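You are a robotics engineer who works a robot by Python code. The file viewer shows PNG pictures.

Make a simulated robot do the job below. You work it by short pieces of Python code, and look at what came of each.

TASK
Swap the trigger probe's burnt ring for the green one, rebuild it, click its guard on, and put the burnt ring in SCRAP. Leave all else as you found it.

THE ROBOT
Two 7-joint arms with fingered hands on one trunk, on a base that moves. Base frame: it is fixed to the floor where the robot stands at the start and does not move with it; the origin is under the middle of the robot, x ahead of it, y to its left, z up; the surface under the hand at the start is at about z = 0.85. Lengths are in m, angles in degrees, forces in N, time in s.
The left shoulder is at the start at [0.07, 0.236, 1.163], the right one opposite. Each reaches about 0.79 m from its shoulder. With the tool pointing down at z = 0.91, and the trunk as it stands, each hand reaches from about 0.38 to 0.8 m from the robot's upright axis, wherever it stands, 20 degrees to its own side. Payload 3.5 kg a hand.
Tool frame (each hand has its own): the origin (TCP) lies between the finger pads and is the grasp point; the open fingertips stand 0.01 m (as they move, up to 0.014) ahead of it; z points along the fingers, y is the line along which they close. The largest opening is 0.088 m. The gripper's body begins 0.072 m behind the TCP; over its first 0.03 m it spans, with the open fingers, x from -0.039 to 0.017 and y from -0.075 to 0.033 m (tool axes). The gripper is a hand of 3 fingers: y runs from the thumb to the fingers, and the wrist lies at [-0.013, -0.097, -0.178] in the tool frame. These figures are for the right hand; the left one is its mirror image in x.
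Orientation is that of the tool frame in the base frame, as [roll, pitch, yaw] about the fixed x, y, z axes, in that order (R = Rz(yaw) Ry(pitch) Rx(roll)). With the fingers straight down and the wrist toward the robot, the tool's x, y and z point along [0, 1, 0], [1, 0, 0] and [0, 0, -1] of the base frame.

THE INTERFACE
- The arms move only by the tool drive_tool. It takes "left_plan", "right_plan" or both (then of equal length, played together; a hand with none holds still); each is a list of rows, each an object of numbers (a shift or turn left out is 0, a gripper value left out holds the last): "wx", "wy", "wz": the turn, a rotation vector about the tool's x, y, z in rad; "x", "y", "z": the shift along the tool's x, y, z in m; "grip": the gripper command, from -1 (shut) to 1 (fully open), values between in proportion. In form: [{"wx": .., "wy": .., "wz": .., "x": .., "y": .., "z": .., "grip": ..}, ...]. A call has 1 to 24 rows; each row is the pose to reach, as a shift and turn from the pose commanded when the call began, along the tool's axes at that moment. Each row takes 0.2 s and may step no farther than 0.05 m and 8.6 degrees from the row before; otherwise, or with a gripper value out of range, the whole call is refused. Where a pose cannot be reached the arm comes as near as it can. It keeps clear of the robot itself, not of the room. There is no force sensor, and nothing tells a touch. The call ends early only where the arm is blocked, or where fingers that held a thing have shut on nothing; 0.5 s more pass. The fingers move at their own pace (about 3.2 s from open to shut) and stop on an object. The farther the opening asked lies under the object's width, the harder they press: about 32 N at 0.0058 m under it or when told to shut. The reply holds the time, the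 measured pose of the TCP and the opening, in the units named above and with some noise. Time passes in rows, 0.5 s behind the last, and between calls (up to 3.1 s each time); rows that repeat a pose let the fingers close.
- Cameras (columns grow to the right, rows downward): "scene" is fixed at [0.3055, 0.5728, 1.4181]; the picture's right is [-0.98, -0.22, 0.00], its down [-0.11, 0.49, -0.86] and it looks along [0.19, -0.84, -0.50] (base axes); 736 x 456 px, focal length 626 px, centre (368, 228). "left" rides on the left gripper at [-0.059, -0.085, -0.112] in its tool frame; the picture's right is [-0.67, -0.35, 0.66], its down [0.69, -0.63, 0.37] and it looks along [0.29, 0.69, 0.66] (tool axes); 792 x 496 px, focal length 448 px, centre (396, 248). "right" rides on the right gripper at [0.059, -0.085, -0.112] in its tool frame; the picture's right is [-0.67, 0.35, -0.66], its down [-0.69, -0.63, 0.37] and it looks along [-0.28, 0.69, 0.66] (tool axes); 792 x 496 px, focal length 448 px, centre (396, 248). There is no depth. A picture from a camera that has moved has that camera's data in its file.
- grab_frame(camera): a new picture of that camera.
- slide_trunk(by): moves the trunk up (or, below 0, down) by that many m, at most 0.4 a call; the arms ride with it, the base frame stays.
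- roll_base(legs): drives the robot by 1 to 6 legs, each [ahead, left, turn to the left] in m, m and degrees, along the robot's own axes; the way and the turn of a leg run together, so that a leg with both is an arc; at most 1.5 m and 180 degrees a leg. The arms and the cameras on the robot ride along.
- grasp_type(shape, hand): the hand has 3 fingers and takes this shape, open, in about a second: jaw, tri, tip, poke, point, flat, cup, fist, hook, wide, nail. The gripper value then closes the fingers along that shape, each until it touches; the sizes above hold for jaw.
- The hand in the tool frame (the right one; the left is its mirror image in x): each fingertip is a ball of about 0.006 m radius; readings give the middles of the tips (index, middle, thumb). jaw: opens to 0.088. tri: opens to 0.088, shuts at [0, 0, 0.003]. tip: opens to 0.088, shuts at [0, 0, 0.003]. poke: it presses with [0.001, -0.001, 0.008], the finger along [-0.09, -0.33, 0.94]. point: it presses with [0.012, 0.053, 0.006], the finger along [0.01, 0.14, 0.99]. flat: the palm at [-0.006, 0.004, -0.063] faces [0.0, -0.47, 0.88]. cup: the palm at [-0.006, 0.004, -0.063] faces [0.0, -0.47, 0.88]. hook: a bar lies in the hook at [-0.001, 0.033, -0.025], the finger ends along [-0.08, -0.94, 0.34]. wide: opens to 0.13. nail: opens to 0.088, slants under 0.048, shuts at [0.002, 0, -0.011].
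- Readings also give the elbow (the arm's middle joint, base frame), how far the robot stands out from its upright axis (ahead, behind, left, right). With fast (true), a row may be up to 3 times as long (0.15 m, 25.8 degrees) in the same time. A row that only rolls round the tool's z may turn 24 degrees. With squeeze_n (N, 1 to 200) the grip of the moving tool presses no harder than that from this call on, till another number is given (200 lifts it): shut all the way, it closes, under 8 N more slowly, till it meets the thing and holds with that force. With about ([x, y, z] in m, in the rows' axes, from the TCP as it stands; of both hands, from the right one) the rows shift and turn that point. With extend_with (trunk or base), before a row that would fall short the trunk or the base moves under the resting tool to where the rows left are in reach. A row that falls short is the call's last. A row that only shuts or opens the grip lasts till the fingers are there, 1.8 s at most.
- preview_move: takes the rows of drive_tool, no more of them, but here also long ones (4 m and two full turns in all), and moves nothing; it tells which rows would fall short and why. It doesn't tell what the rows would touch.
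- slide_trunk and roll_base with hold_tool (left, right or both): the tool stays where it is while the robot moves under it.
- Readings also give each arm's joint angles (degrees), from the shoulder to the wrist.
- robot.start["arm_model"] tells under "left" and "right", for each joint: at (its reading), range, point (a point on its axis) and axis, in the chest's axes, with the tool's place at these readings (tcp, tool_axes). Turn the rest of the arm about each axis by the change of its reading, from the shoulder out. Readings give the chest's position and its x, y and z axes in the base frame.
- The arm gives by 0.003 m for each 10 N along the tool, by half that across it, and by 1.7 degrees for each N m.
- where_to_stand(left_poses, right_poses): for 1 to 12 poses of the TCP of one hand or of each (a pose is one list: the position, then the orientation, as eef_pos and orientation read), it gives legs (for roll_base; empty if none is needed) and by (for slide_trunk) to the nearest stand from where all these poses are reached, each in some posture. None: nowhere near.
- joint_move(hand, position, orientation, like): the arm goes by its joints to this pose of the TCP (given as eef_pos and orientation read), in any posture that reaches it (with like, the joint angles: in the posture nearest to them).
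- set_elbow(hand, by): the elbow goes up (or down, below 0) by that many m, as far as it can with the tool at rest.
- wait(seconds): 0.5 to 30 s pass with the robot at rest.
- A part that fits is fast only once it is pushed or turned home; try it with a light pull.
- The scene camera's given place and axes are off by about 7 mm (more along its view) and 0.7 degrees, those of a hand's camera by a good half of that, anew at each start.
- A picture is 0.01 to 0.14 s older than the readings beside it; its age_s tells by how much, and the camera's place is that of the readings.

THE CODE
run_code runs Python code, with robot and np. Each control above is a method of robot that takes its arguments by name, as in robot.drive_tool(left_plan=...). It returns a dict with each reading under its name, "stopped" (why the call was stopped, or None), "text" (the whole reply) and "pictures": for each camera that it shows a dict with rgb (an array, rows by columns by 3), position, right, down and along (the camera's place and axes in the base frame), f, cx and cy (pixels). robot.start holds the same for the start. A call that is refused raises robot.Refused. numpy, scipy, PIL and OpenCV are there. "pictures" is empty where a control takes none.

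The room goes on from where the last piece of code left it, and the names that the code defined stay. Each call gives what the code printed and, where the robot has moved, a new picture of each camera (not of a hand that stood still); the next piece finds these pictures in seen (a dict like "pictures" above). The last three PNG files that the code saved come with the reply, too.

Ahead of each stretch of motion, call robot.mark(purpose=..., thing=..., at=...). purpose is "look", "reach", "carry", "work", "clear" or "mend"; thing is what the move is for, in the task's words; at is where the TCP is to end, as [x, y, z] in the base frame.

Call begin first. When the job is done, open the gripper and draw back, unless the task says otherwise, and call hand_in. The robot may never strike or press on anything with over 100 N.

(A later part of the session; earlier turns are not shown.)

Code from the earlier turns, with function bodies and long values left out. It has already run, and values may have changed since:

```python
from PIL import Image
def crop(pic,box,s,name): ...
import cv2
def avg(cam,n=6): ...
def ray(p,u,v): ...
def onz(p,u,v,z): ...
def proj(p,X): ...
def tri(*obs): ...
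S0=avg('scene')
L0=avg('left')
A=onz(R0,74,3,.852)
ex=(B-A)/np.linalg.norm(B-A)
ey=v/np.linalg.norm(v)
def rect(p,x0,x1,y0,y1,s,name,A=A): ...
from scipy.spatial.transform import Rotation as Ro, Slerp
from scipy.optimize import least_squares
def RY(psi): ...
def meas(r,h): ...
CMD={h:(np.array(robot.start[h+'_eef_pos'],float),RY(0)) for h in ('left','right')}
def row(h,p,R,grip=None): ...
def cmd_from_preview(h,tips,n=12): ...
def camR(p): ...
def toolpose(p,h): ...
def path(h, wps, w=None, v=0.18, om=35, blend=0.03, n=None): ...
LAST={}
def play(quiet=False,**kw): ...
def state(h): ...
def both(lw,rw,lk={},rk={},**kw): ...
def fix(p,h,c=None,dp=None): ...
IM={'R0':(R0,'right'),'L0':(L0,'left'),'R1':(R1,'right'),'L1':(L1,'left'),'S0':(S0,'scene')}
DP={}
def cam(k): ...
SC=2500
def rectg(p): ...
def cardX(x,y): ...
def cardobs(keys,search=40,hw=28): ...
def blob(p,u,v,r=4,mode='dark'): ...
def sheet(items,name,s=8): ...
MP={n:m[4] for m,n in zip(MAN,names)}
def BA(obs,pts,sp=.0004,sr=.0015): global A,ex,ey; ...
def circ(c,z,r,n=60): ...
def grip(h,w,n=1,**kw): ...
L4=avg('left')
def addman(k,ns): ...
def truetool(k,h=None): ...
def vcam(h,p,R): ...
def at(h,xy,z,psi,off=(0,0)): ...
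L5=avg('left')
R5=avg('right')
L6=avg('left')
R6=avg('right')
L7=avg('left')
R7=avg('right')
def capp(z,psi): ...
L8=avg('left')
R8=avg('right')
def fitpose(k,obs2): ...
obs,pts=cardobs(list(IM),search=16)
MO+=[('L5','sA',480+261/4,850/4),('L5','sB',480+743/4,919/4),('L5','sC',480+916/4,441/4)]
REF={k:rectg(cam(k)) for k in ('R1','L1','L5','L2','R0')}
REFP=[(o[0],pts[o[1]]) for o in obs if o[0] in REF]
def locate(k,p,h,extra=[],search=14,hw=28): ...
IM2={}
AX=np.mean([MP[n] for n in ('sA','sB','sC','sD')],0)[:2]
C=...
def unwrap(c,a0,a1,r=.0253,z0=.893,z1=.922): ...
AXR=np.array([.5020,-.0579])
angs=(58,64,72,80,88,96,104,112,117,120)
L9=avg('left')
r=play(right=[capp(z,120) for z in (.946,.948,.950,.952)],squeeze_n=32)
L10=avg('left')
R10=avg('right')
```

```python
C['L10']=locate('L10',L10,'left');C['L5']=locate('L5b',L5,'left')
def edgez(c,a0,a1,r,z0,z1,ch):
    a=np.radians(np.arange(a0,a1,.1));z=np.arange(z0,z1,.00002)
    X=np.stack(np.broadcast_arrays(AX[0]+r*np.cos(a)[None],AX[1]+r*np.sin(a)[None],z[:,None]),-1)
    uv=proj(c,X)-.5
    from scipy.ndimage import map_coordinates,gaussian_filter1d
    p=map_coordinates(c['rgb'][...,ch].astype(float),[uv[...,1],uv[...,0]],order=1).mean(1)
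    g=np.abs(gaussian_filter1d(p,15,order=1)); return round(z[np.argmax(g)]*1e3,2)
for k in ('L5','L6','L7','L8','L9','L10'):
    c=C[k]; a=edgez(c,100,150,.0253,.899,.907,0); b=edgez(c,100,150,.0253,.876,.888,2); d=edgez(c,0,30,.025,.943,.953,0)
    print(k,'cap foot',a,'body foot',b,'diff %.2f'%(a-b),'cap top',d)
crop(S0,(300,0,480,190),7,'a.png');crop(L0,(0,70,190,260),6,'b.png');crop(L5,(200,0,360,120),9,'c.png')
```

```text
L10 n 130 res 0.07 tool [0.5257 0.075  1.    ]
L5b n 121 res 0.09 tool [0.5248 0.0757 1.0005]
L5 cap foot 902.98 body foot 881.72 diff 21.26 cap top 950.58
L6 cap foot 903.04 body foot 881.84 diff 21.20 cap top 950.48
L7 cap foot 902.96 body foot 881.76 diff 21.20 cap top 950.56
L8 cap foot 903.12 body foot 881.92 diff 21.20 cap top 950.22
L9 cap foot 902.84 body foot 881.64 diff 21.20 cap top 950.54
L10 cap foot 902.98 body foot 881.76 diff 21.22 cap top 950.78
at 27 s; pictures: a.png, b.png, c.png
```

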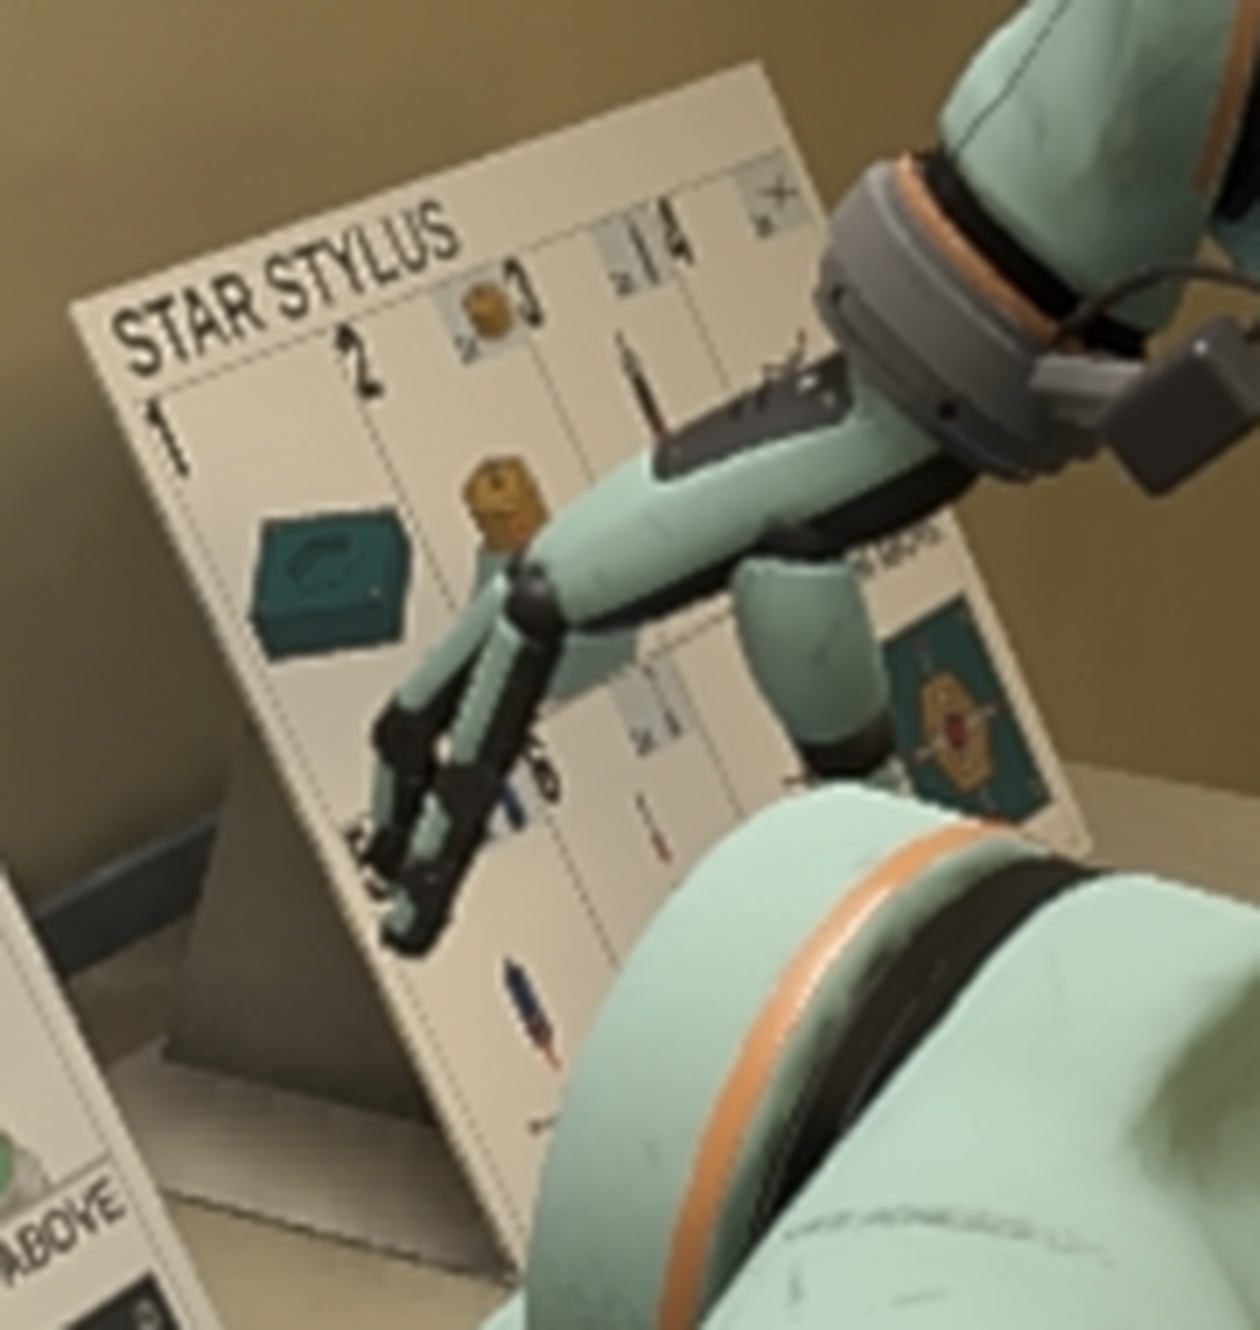

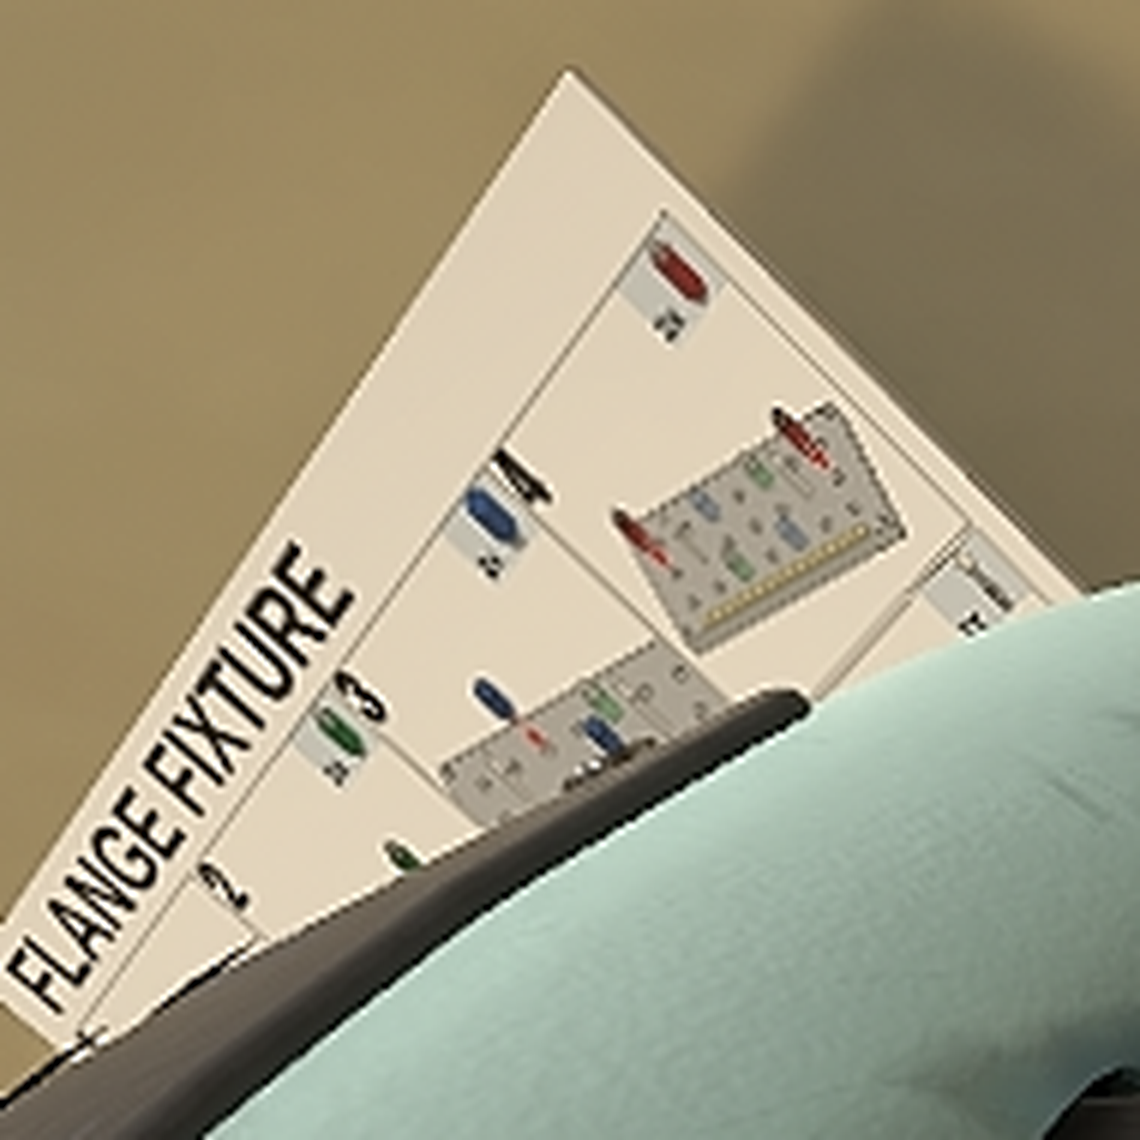

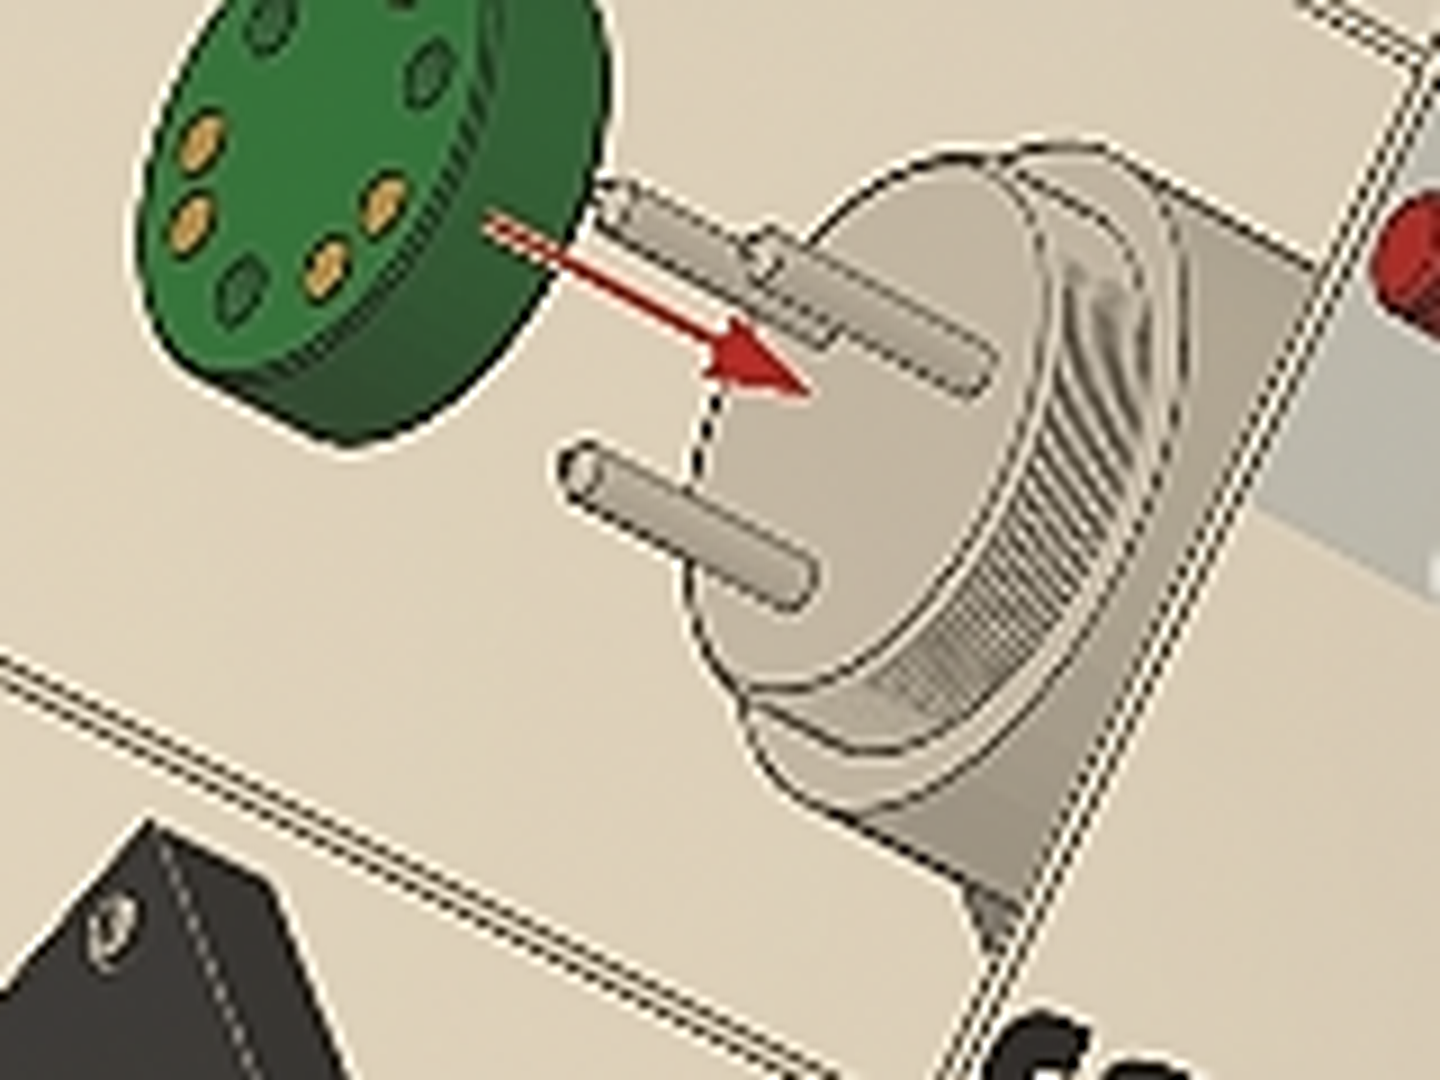

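```python
robot.mark(purpose='work',thing='probe cap',at=capp(.957,120)[0].tolist())
r=play(right=[capp(z,120) for z in (.9545,.957)])
L11=avg('left');R11=avg('right')
sheet([(L11,(480,0,740,260),[]),(R11,(200,220,460,480),[])],'a.png',3.5)
```

```text
right t 27.9 cmd [ 0.5013 -0.0583  0.957 ] cam-err mm [ 0.1 -1.2 -9.7] read-err [-0.1 -1.9 -9.4] rot [ 0.28  0.14 -0.04] w 0.033 
   tips [[0.0064, 0.024, 0.0023], [-0.008, 0.0268, 0.0042], [0.0027, -0.0283, 0.0024]] J [66.1, 28.0, -32.9, 76.6, 133.9, -122.9, -24.7]
at 28 s; pictures: scene, right, a.png
```

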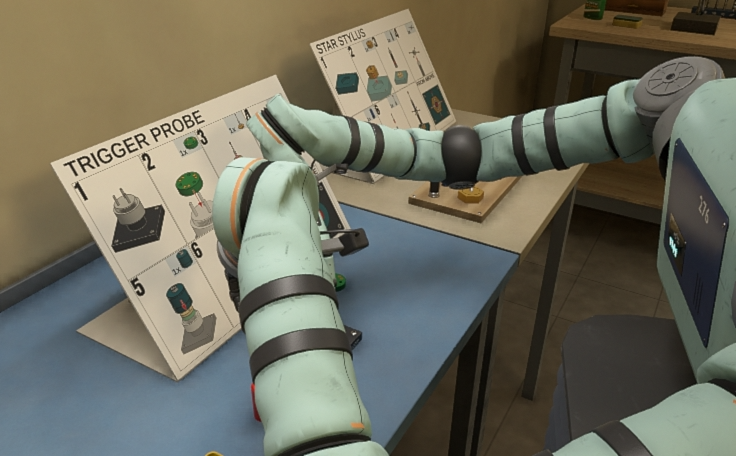

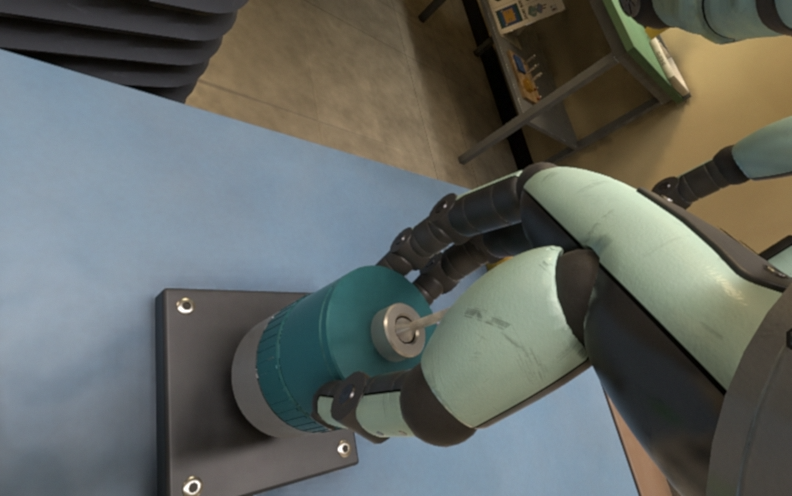

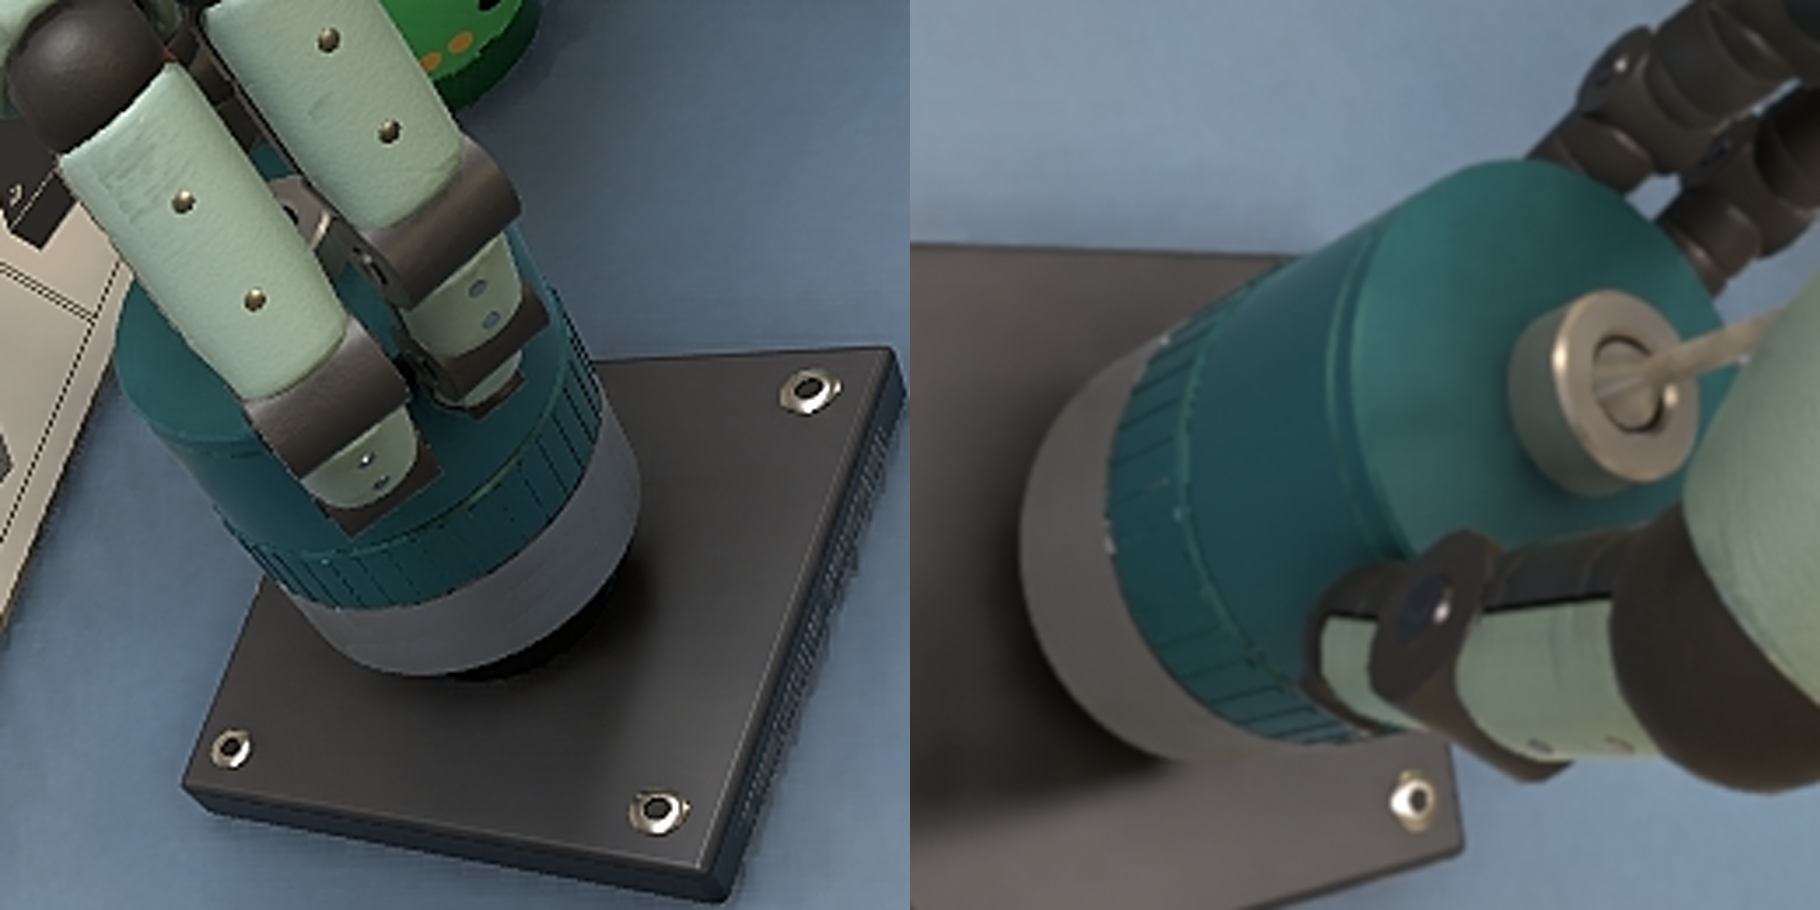

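```python
def ax(z,psi,w=None): return (np.array([*AXR,z]),RY(psi),w)
AXR=np.array([.5020,-.0577])
robot.mark(purpose='work',thing='probe cap',at=[*AXR,.936])
r=play(right=[ax(.948,120),ax(.948,120,.066),ax(.942,116,.066),ax(.936,108,.066)]+[ax(.936,a,.066) for a in (94,76,58,40,24,10,3,0)]+[ax(.936,0,0.)],squeeze_n=25)
L12=avg('left');R12=avg('right')
sheet([(L12,(480,0,740,260),[]),(R12,(200,220,460,480),[])],'a.png',3.5)
```

```text
right t 33.5 cmd [ 0.502  -0.0577  0.936 ] cam-err mm [0.  0.6 0.6] read-err [0.9 0.1 1.1] rot [-0.09 -0.06  0.11] w 0.0384 
   tips [[0.0053, 0.027, 0.0032], [-0.0086, 0.0291, 0.003], [0.0007, -0.0281, 0.0035]] J [54.9, 25.2, -39.0, 111.8, 70.4, -132.3, 107.1]
at 34 s; pictures: scene, right, a.png
```

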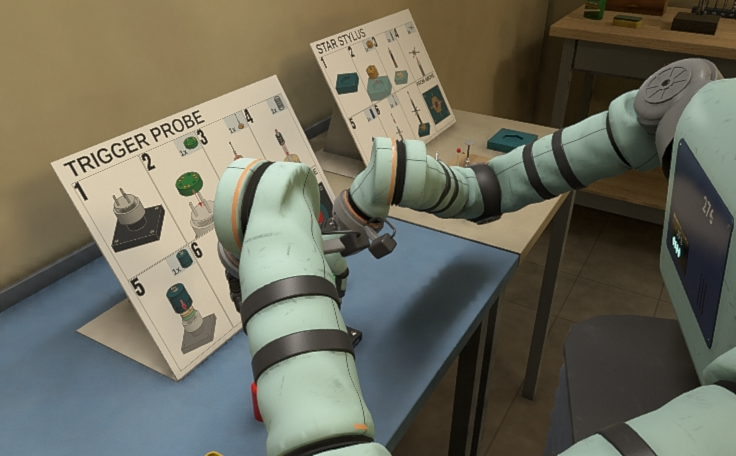

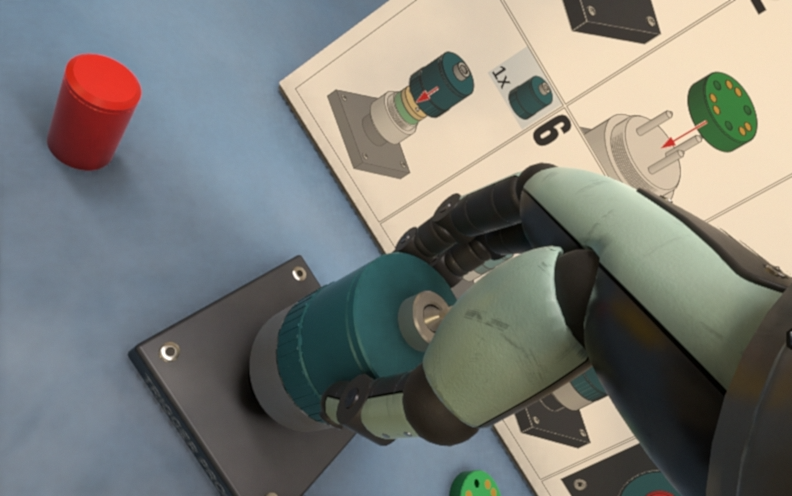

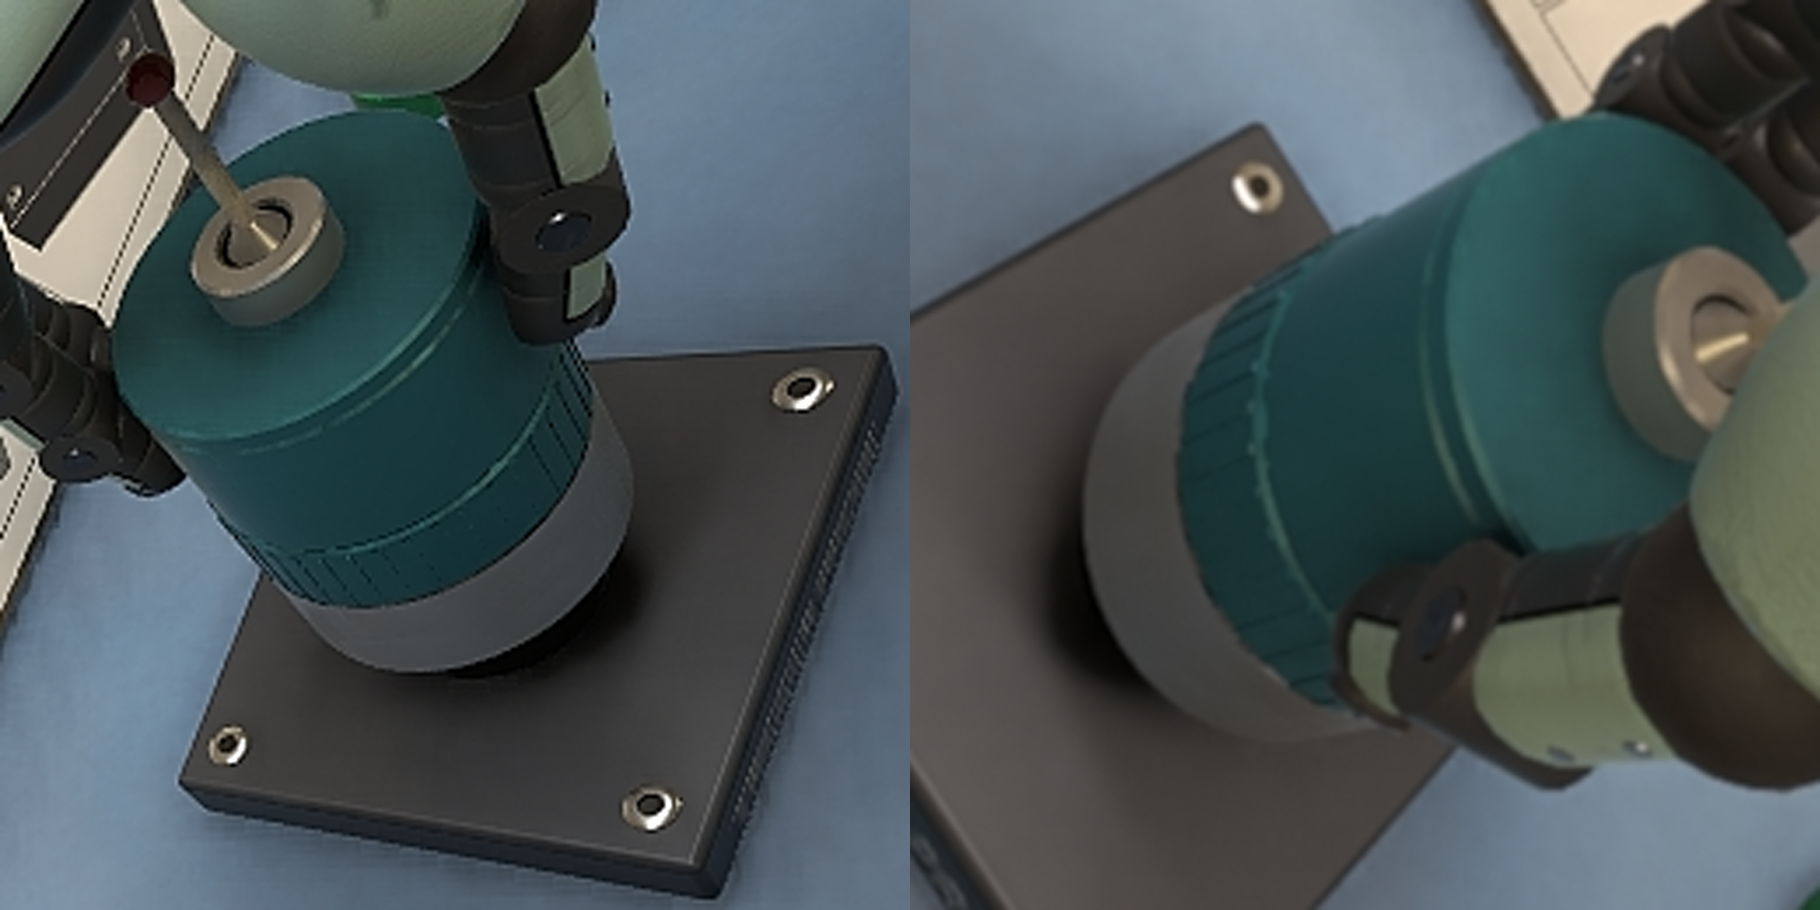

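```python
def errs(h):
    r=LAST['r']; p,R=toolpose(r['pictures'][h],h)
    return ((p+np.array(r[h+'_eef_pos']))/2-CMD[h][0])*1e3,np.degrees(Ro.from_matrix(R@CMD[h][1].T).as_rotvec())
robot.mark(purpose='work',thing='probe cap',at=[*AXR,.942])
for seg in ([(.939,3),(.942,10),(.942,20),(.942,32),(.942,42),(.942,48)],[(.942,a) for a in (54,64,76,88,96)],[(.942,a) for a in (102,112,124,134,140)]):
    r=play(right=[ax(*s) for s in seg]); e,w=errs('right')
    if e[2]>-1.3 or abs(w[2])>.6: break
L13=avg('left');R13=avg('right')
sheet([(L13,(480,0,740,260),[]),(R13,(200,220,460,480),[])],'a.png',3.5)
```

```text
right t 35.2 cmd [ 0.502  -0.0577  0.942 ] cam-err mm [-1.7 -0.4 -4.8] read-err [-0.6  0.  -4.6] rot [ 0.21  0.02 -0.03] w 0.0363 
   tips [[0.0065, 0.0259, 0.0033], [-0.0093, 0.0265, 0.0037], [0.0028, -0.0293, 0.0025]] J [52.0, 32.5, -31.1, 108.6, 82.1, -100.3, 41.7]
Traceback (most recent call last):
  File "code23", line 7, in <module>
    r=play(right=[ax(*s) for s in seg]); e,w=errs('right')
                                             ~~~~^^^^^^^^^
  File "code23", line 3, in errs
    r=LAST['r']; p,R=toolpose(r['pictures'][h],h)
                              ~~~~~~~~~~~~~^^^
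KeyError: 'right'
at 35 s; pictures: scene, right
```

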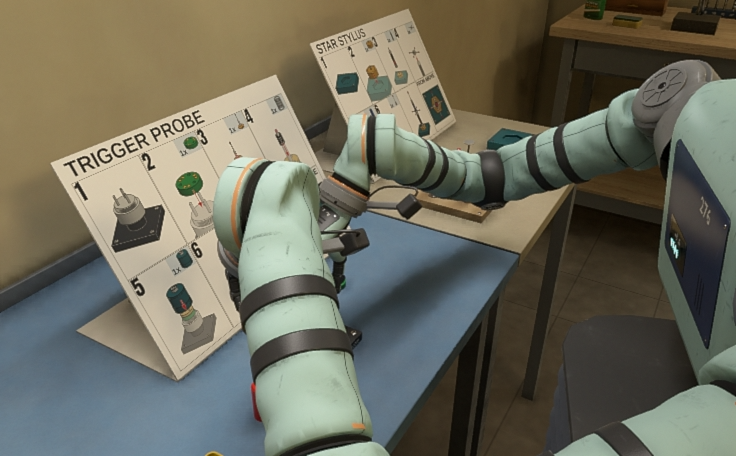

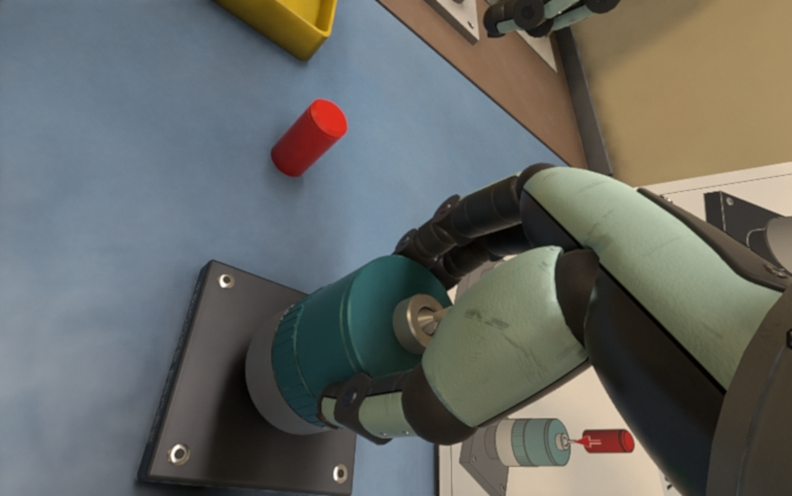

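```python
def errs(h):
    r=LAST['r']; p,R=toolpose(robot.grab_frame(camera=h)['pictures'][h],h)
    return ((p+np.array(r[h+'_eef_pos']))/2-CMD[h][0])*1e3,np.degrees(Ro.from_matrix(R@CMD[h][1].T).as_rotvec())
def capgap(k):
    c=C[k]=locate(k,avg('left'),'left'); print('cap foot over body foot %.2f'%(edgez(c,100,150,.0253,.899,.912,0)-edgez(c,100,150,.0253,.876,.888,2)))
capgap('L13')
for i,seg in enumerate(([(.942,a) for a in (54,64,76,88,96)],[(.942,a) for a in (102,112,124,134,140)])):
    r=play(right=[ax(*s) for s in seg]); e,w=errs('right'); capgap('L14_%d'%i)
    if e[2]>-1.3 or abs(w[2])>.6: break
L14=avg('left');R14=avg('right')
sheet([(L14,(480,0,740,260),[]),(R14,(200,220,460,480),[])],'a.png',3.5)
```

```text
L13 n 118 res 0.08 tool [0.5251 0.0748 1.0003]
cap foot over body foot 21.24
right t 36.6 cmd [ 0.502  -0.0577  0.942 ] cam-err mm [-0.4 -0.5 -3.1] read-err [-0.3 -1.9 -3.4] rot [ 0.04 -0.08 -0.07] w 0.0358 
   tips [[0.0065, 0.0259, 0.0033], [-0.0093, 0.0265, 0.0037], [0.0035, -0.0293, 0.0027]] J [58.8, 30.2, -29.4, 88.3, 115.9, -108.4, -9.4]
L14_0 n 127 res 0.08 tool [0.5251 0.0746 0.9999]
cap foot over body foot 21.22
right t 37.8 cmd [ 0.502  -0.0577  0.942 ] cam-err mm [ 0.6 -2.4 -4. ] read-err [-0.8 -2.8 -5.1] rot [ 0.38 -0.14 -0.24] w 0.0364 
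   tips [[0.0054, 0.0271, 0.0039], [-0.0081, 0.028, 0.004], [0.0025, -0.0285, 0.003]] J [72.0, 25.0, -38.8, 65.2, 145.8, -135.4, -37.3]
L14_1 n 126 res 0.09 tool [0.5253 0.0741 0.9999]
cap foot over body foot 21.26
at 38 s; pictures: scene, right, a.png
```

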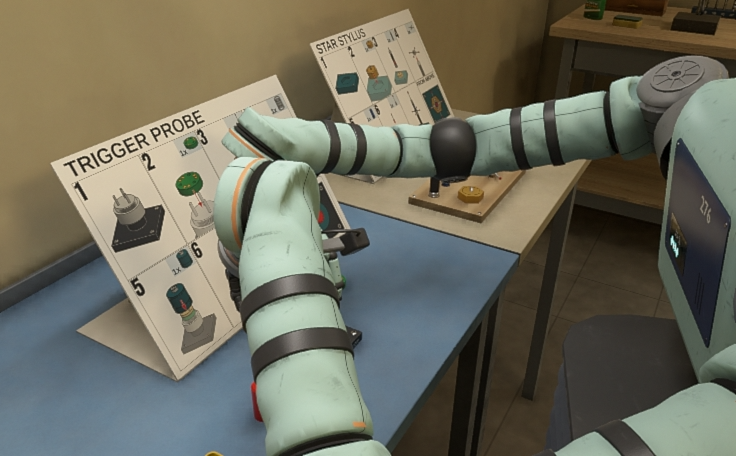

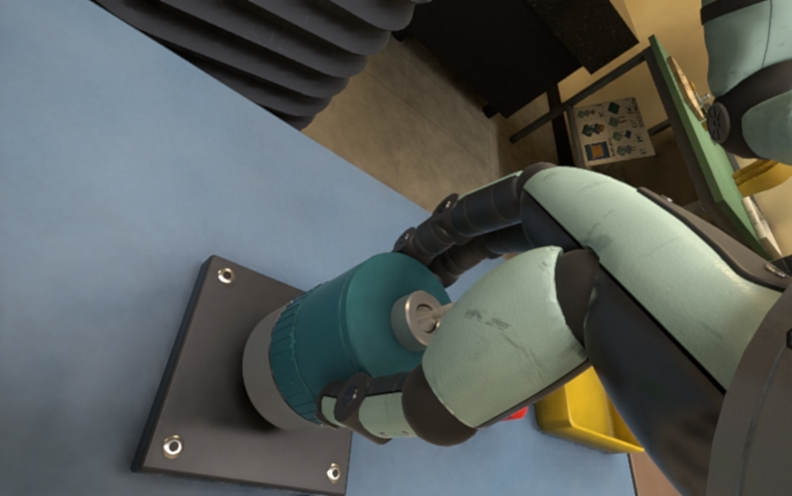

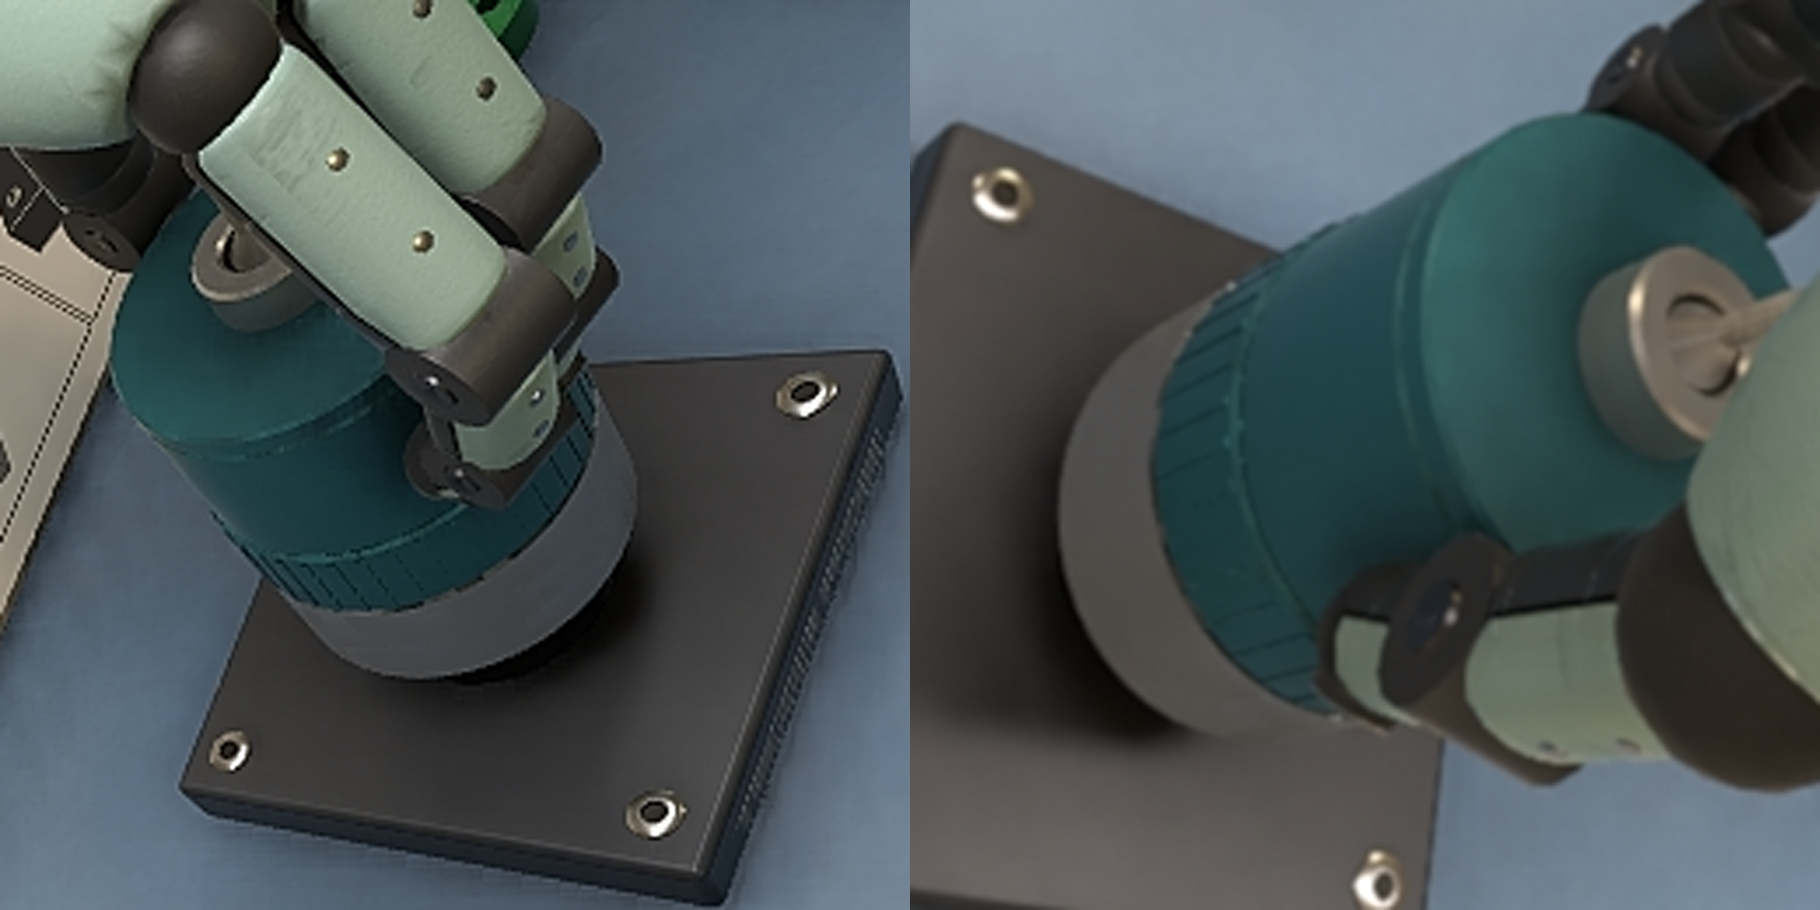

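```python
def unw2(c,a0,a1,r=.0253,z0=.880,z1=.906):
    a=np.radians(np.arange(a0,a1,.12));z=np.arange(z1,z0,-.00018)
    X=np.stack(np.broadcast_arrays(AX[0]+r*np.cos(a)[None],AX[1]+r*np.sin(a)[None],z[:,None]),-1)
    uv=proj(c,X).astype(np.float32)-.5
    g=np.log(cv2.remap(c['rgb'].astype(np.float32).mean(2),uv[...,0],uv[...,1],cv2.INTER_CUBIC).clip(1))
    g=cv2.GaussianBlur(g,(0,0),2)-cv2.GaussianBlur(g,(0,0),sigmaX=40,sigmaY=4)
    return np.clip(128+g*2500,0,255).astype(np.uint8)
Image.fromarray(np.vstack([unw2(C[k],45,185) for k in ('L5','L7','L8','L9','L10','L13','L14_0','L14_1')])).save('a.png')
sheet([(p,(530,40,580,100),[]) for p in (L5,L7,L8,L12,C['L13'])],'b.png',8)
crop(L4,(430,0,740,170),5,'c.png')
```

```text
at 38 s; pictures: a.png, b.png, c.png
```

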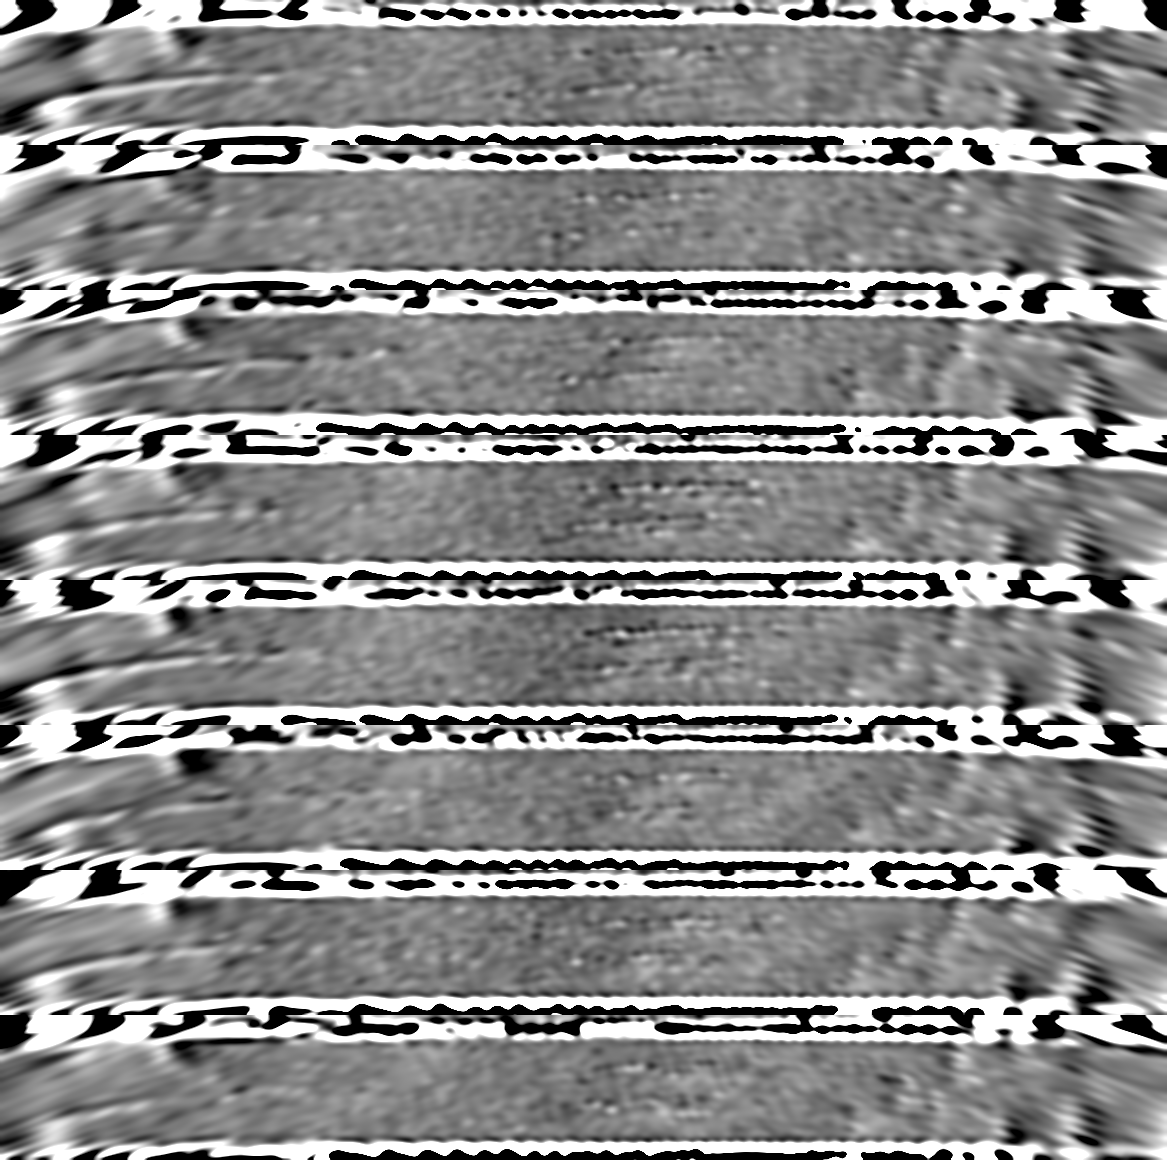

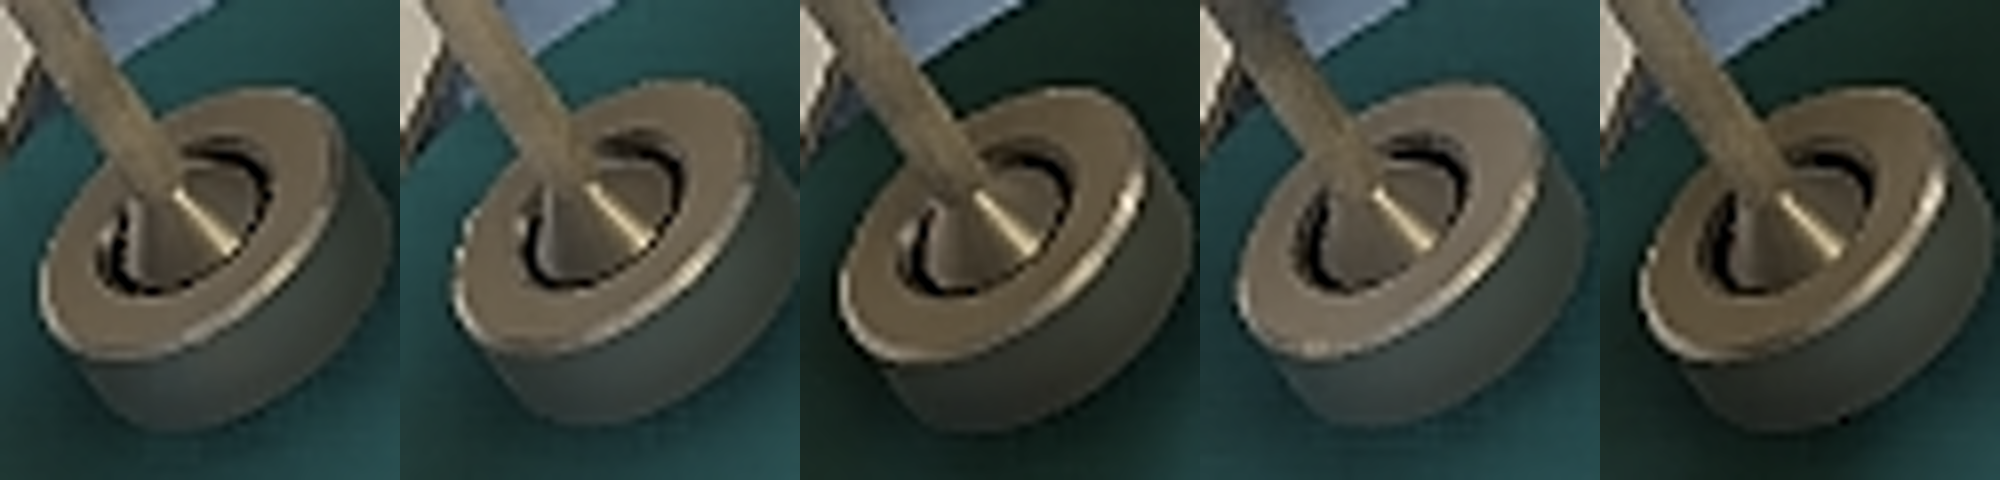

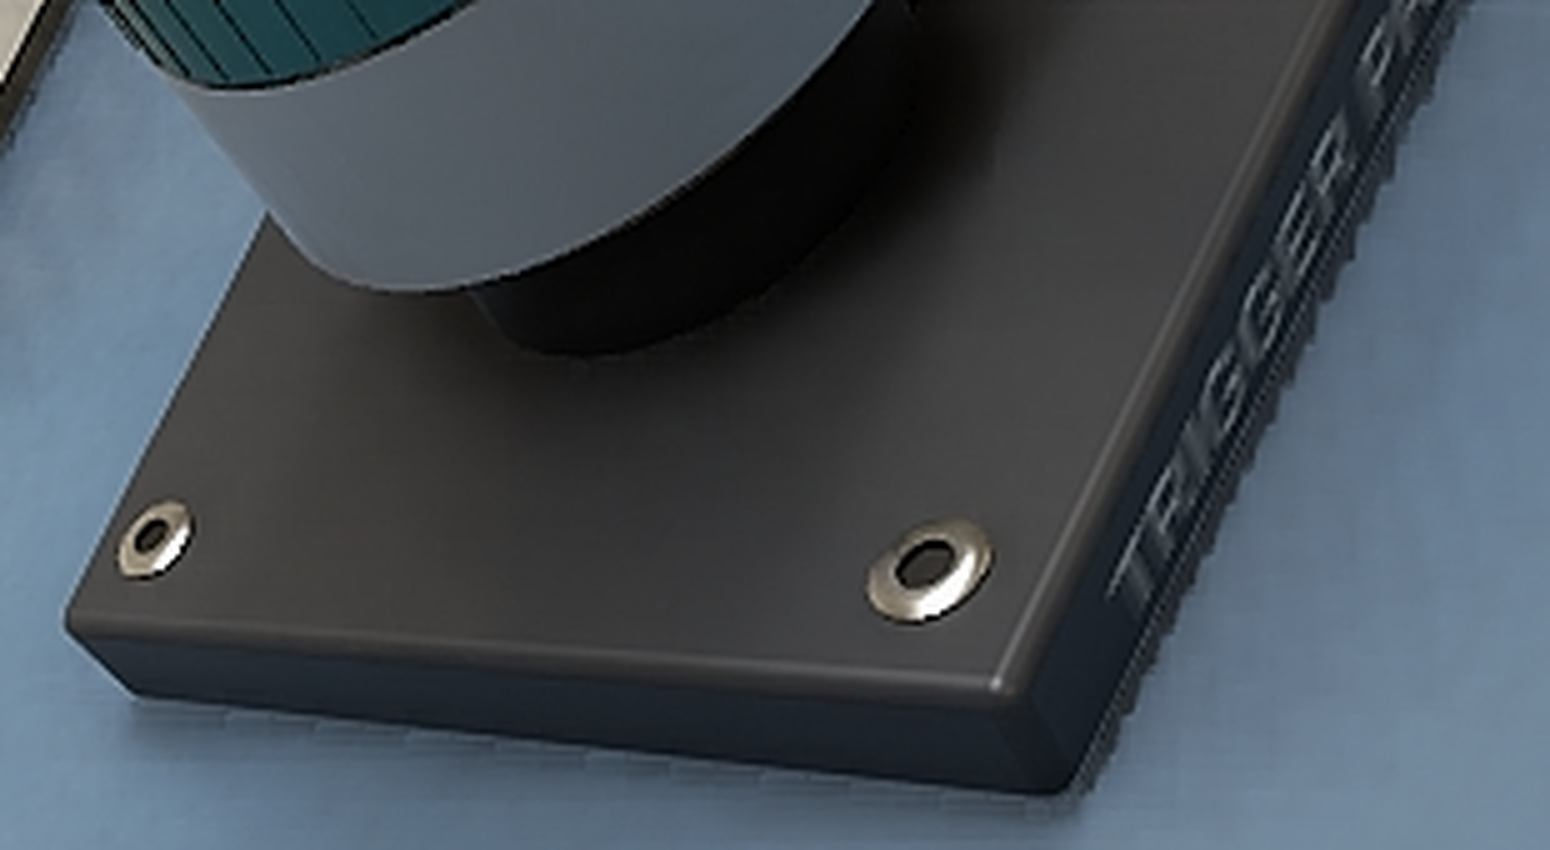

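```python
def cp(z,psi,w=None,off=(-.0008,.0008)): return (at('right',[.5020,-.0580],z,psi,off),RY(psi),w)
robot.mark(purpose='work',thing='probe cap',at=cp(.941,40)[0].tolist())
angs=[137,131]+list(np.linspace(123,49,10))+[43,40]
r=play(right=[cp(.941,a,0.) for a in angs],squeeze_n=200); capgap('L15')
L15=avg('left');R15=avg('right')
sheet([(L15,(480,0,740,260),[]),(R15,(200,220,460,480),[])],'a.png',3.5)
print(r['text'])
```

```text
right t 40.9 cmd [ 0.5009 -0.0579  0.941 ] cam-err mm [ 0.4  0.4 -3. ] read-err [ 0.9  0.7 -3.6] rot [-0.07  0.09  0.16] w 0.0345 
   tips [[0.0048, 0.0264, 0.0025], [-0.0092, 0.0273, 0.0038], [0.0025, -0.0285, 0.003]] J [53.0, 33.5, -33.9, 110.5, 78.1, -101.4, 52.4]
L15 n 117 res 0.08 tool [0.5252 0.0752 1.0001]
cap foot over body foot 21.26
clock: 40.9
left_eef_pos: [0.5255, 0.0753, 1.0005]
left_orientation: [-179.9, -0.3, 40.2]
left_gripper_width: 0.0446
left_shape: jaw
left_fingertips: [[-0.0046, 0.0276, 0.0032], [0.0089, 0.0282, 0.0024], [-0.0007, -0.0292, 0.003]]
left_joint angles: [63.5, 41.2, -33.8, 104.0, 94.4, -97.4, 40.0]
left_elbow: [0.3203, 0.3705, 1.0562]
right_eef_pos: [0.5018, -0.0572, 0.9374]
right_orientation: [-179.9, -0.1, 130.2]
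right_gripper_width: 0.0345
right_shape: jaw
right_fingertips: [[0.0048, 0.0264, 0.0025], [-0.0092, 0.0273, 0.0038], [0.0025, -0.0285, 0.003]]
right_joint angles: [53.0, 33.5, -33.9, 110.5, 78.1, -101.4, 52.4]
right_elbow: [0.2958, -0.35, 0.996]
right joints allow a turn about the tool's z of: [60.0, -120.0]
trunk travel left (down, up): [-0.232, 0.223]
robot x, y, heading: [-0.0012, 0.0023, 0.4]
stands out: [0.575, 0.23, 0.445, 0.423]
chest position: [0.0136, -0.0009, 1.1554]
chest axes: [[0.9906, 0.0, -0.1364], [0.0, 1.0, 0.0003], [0.1364, -0.0003, 0.9906]]
at 41 s; pictures: scene, right, a.png
```

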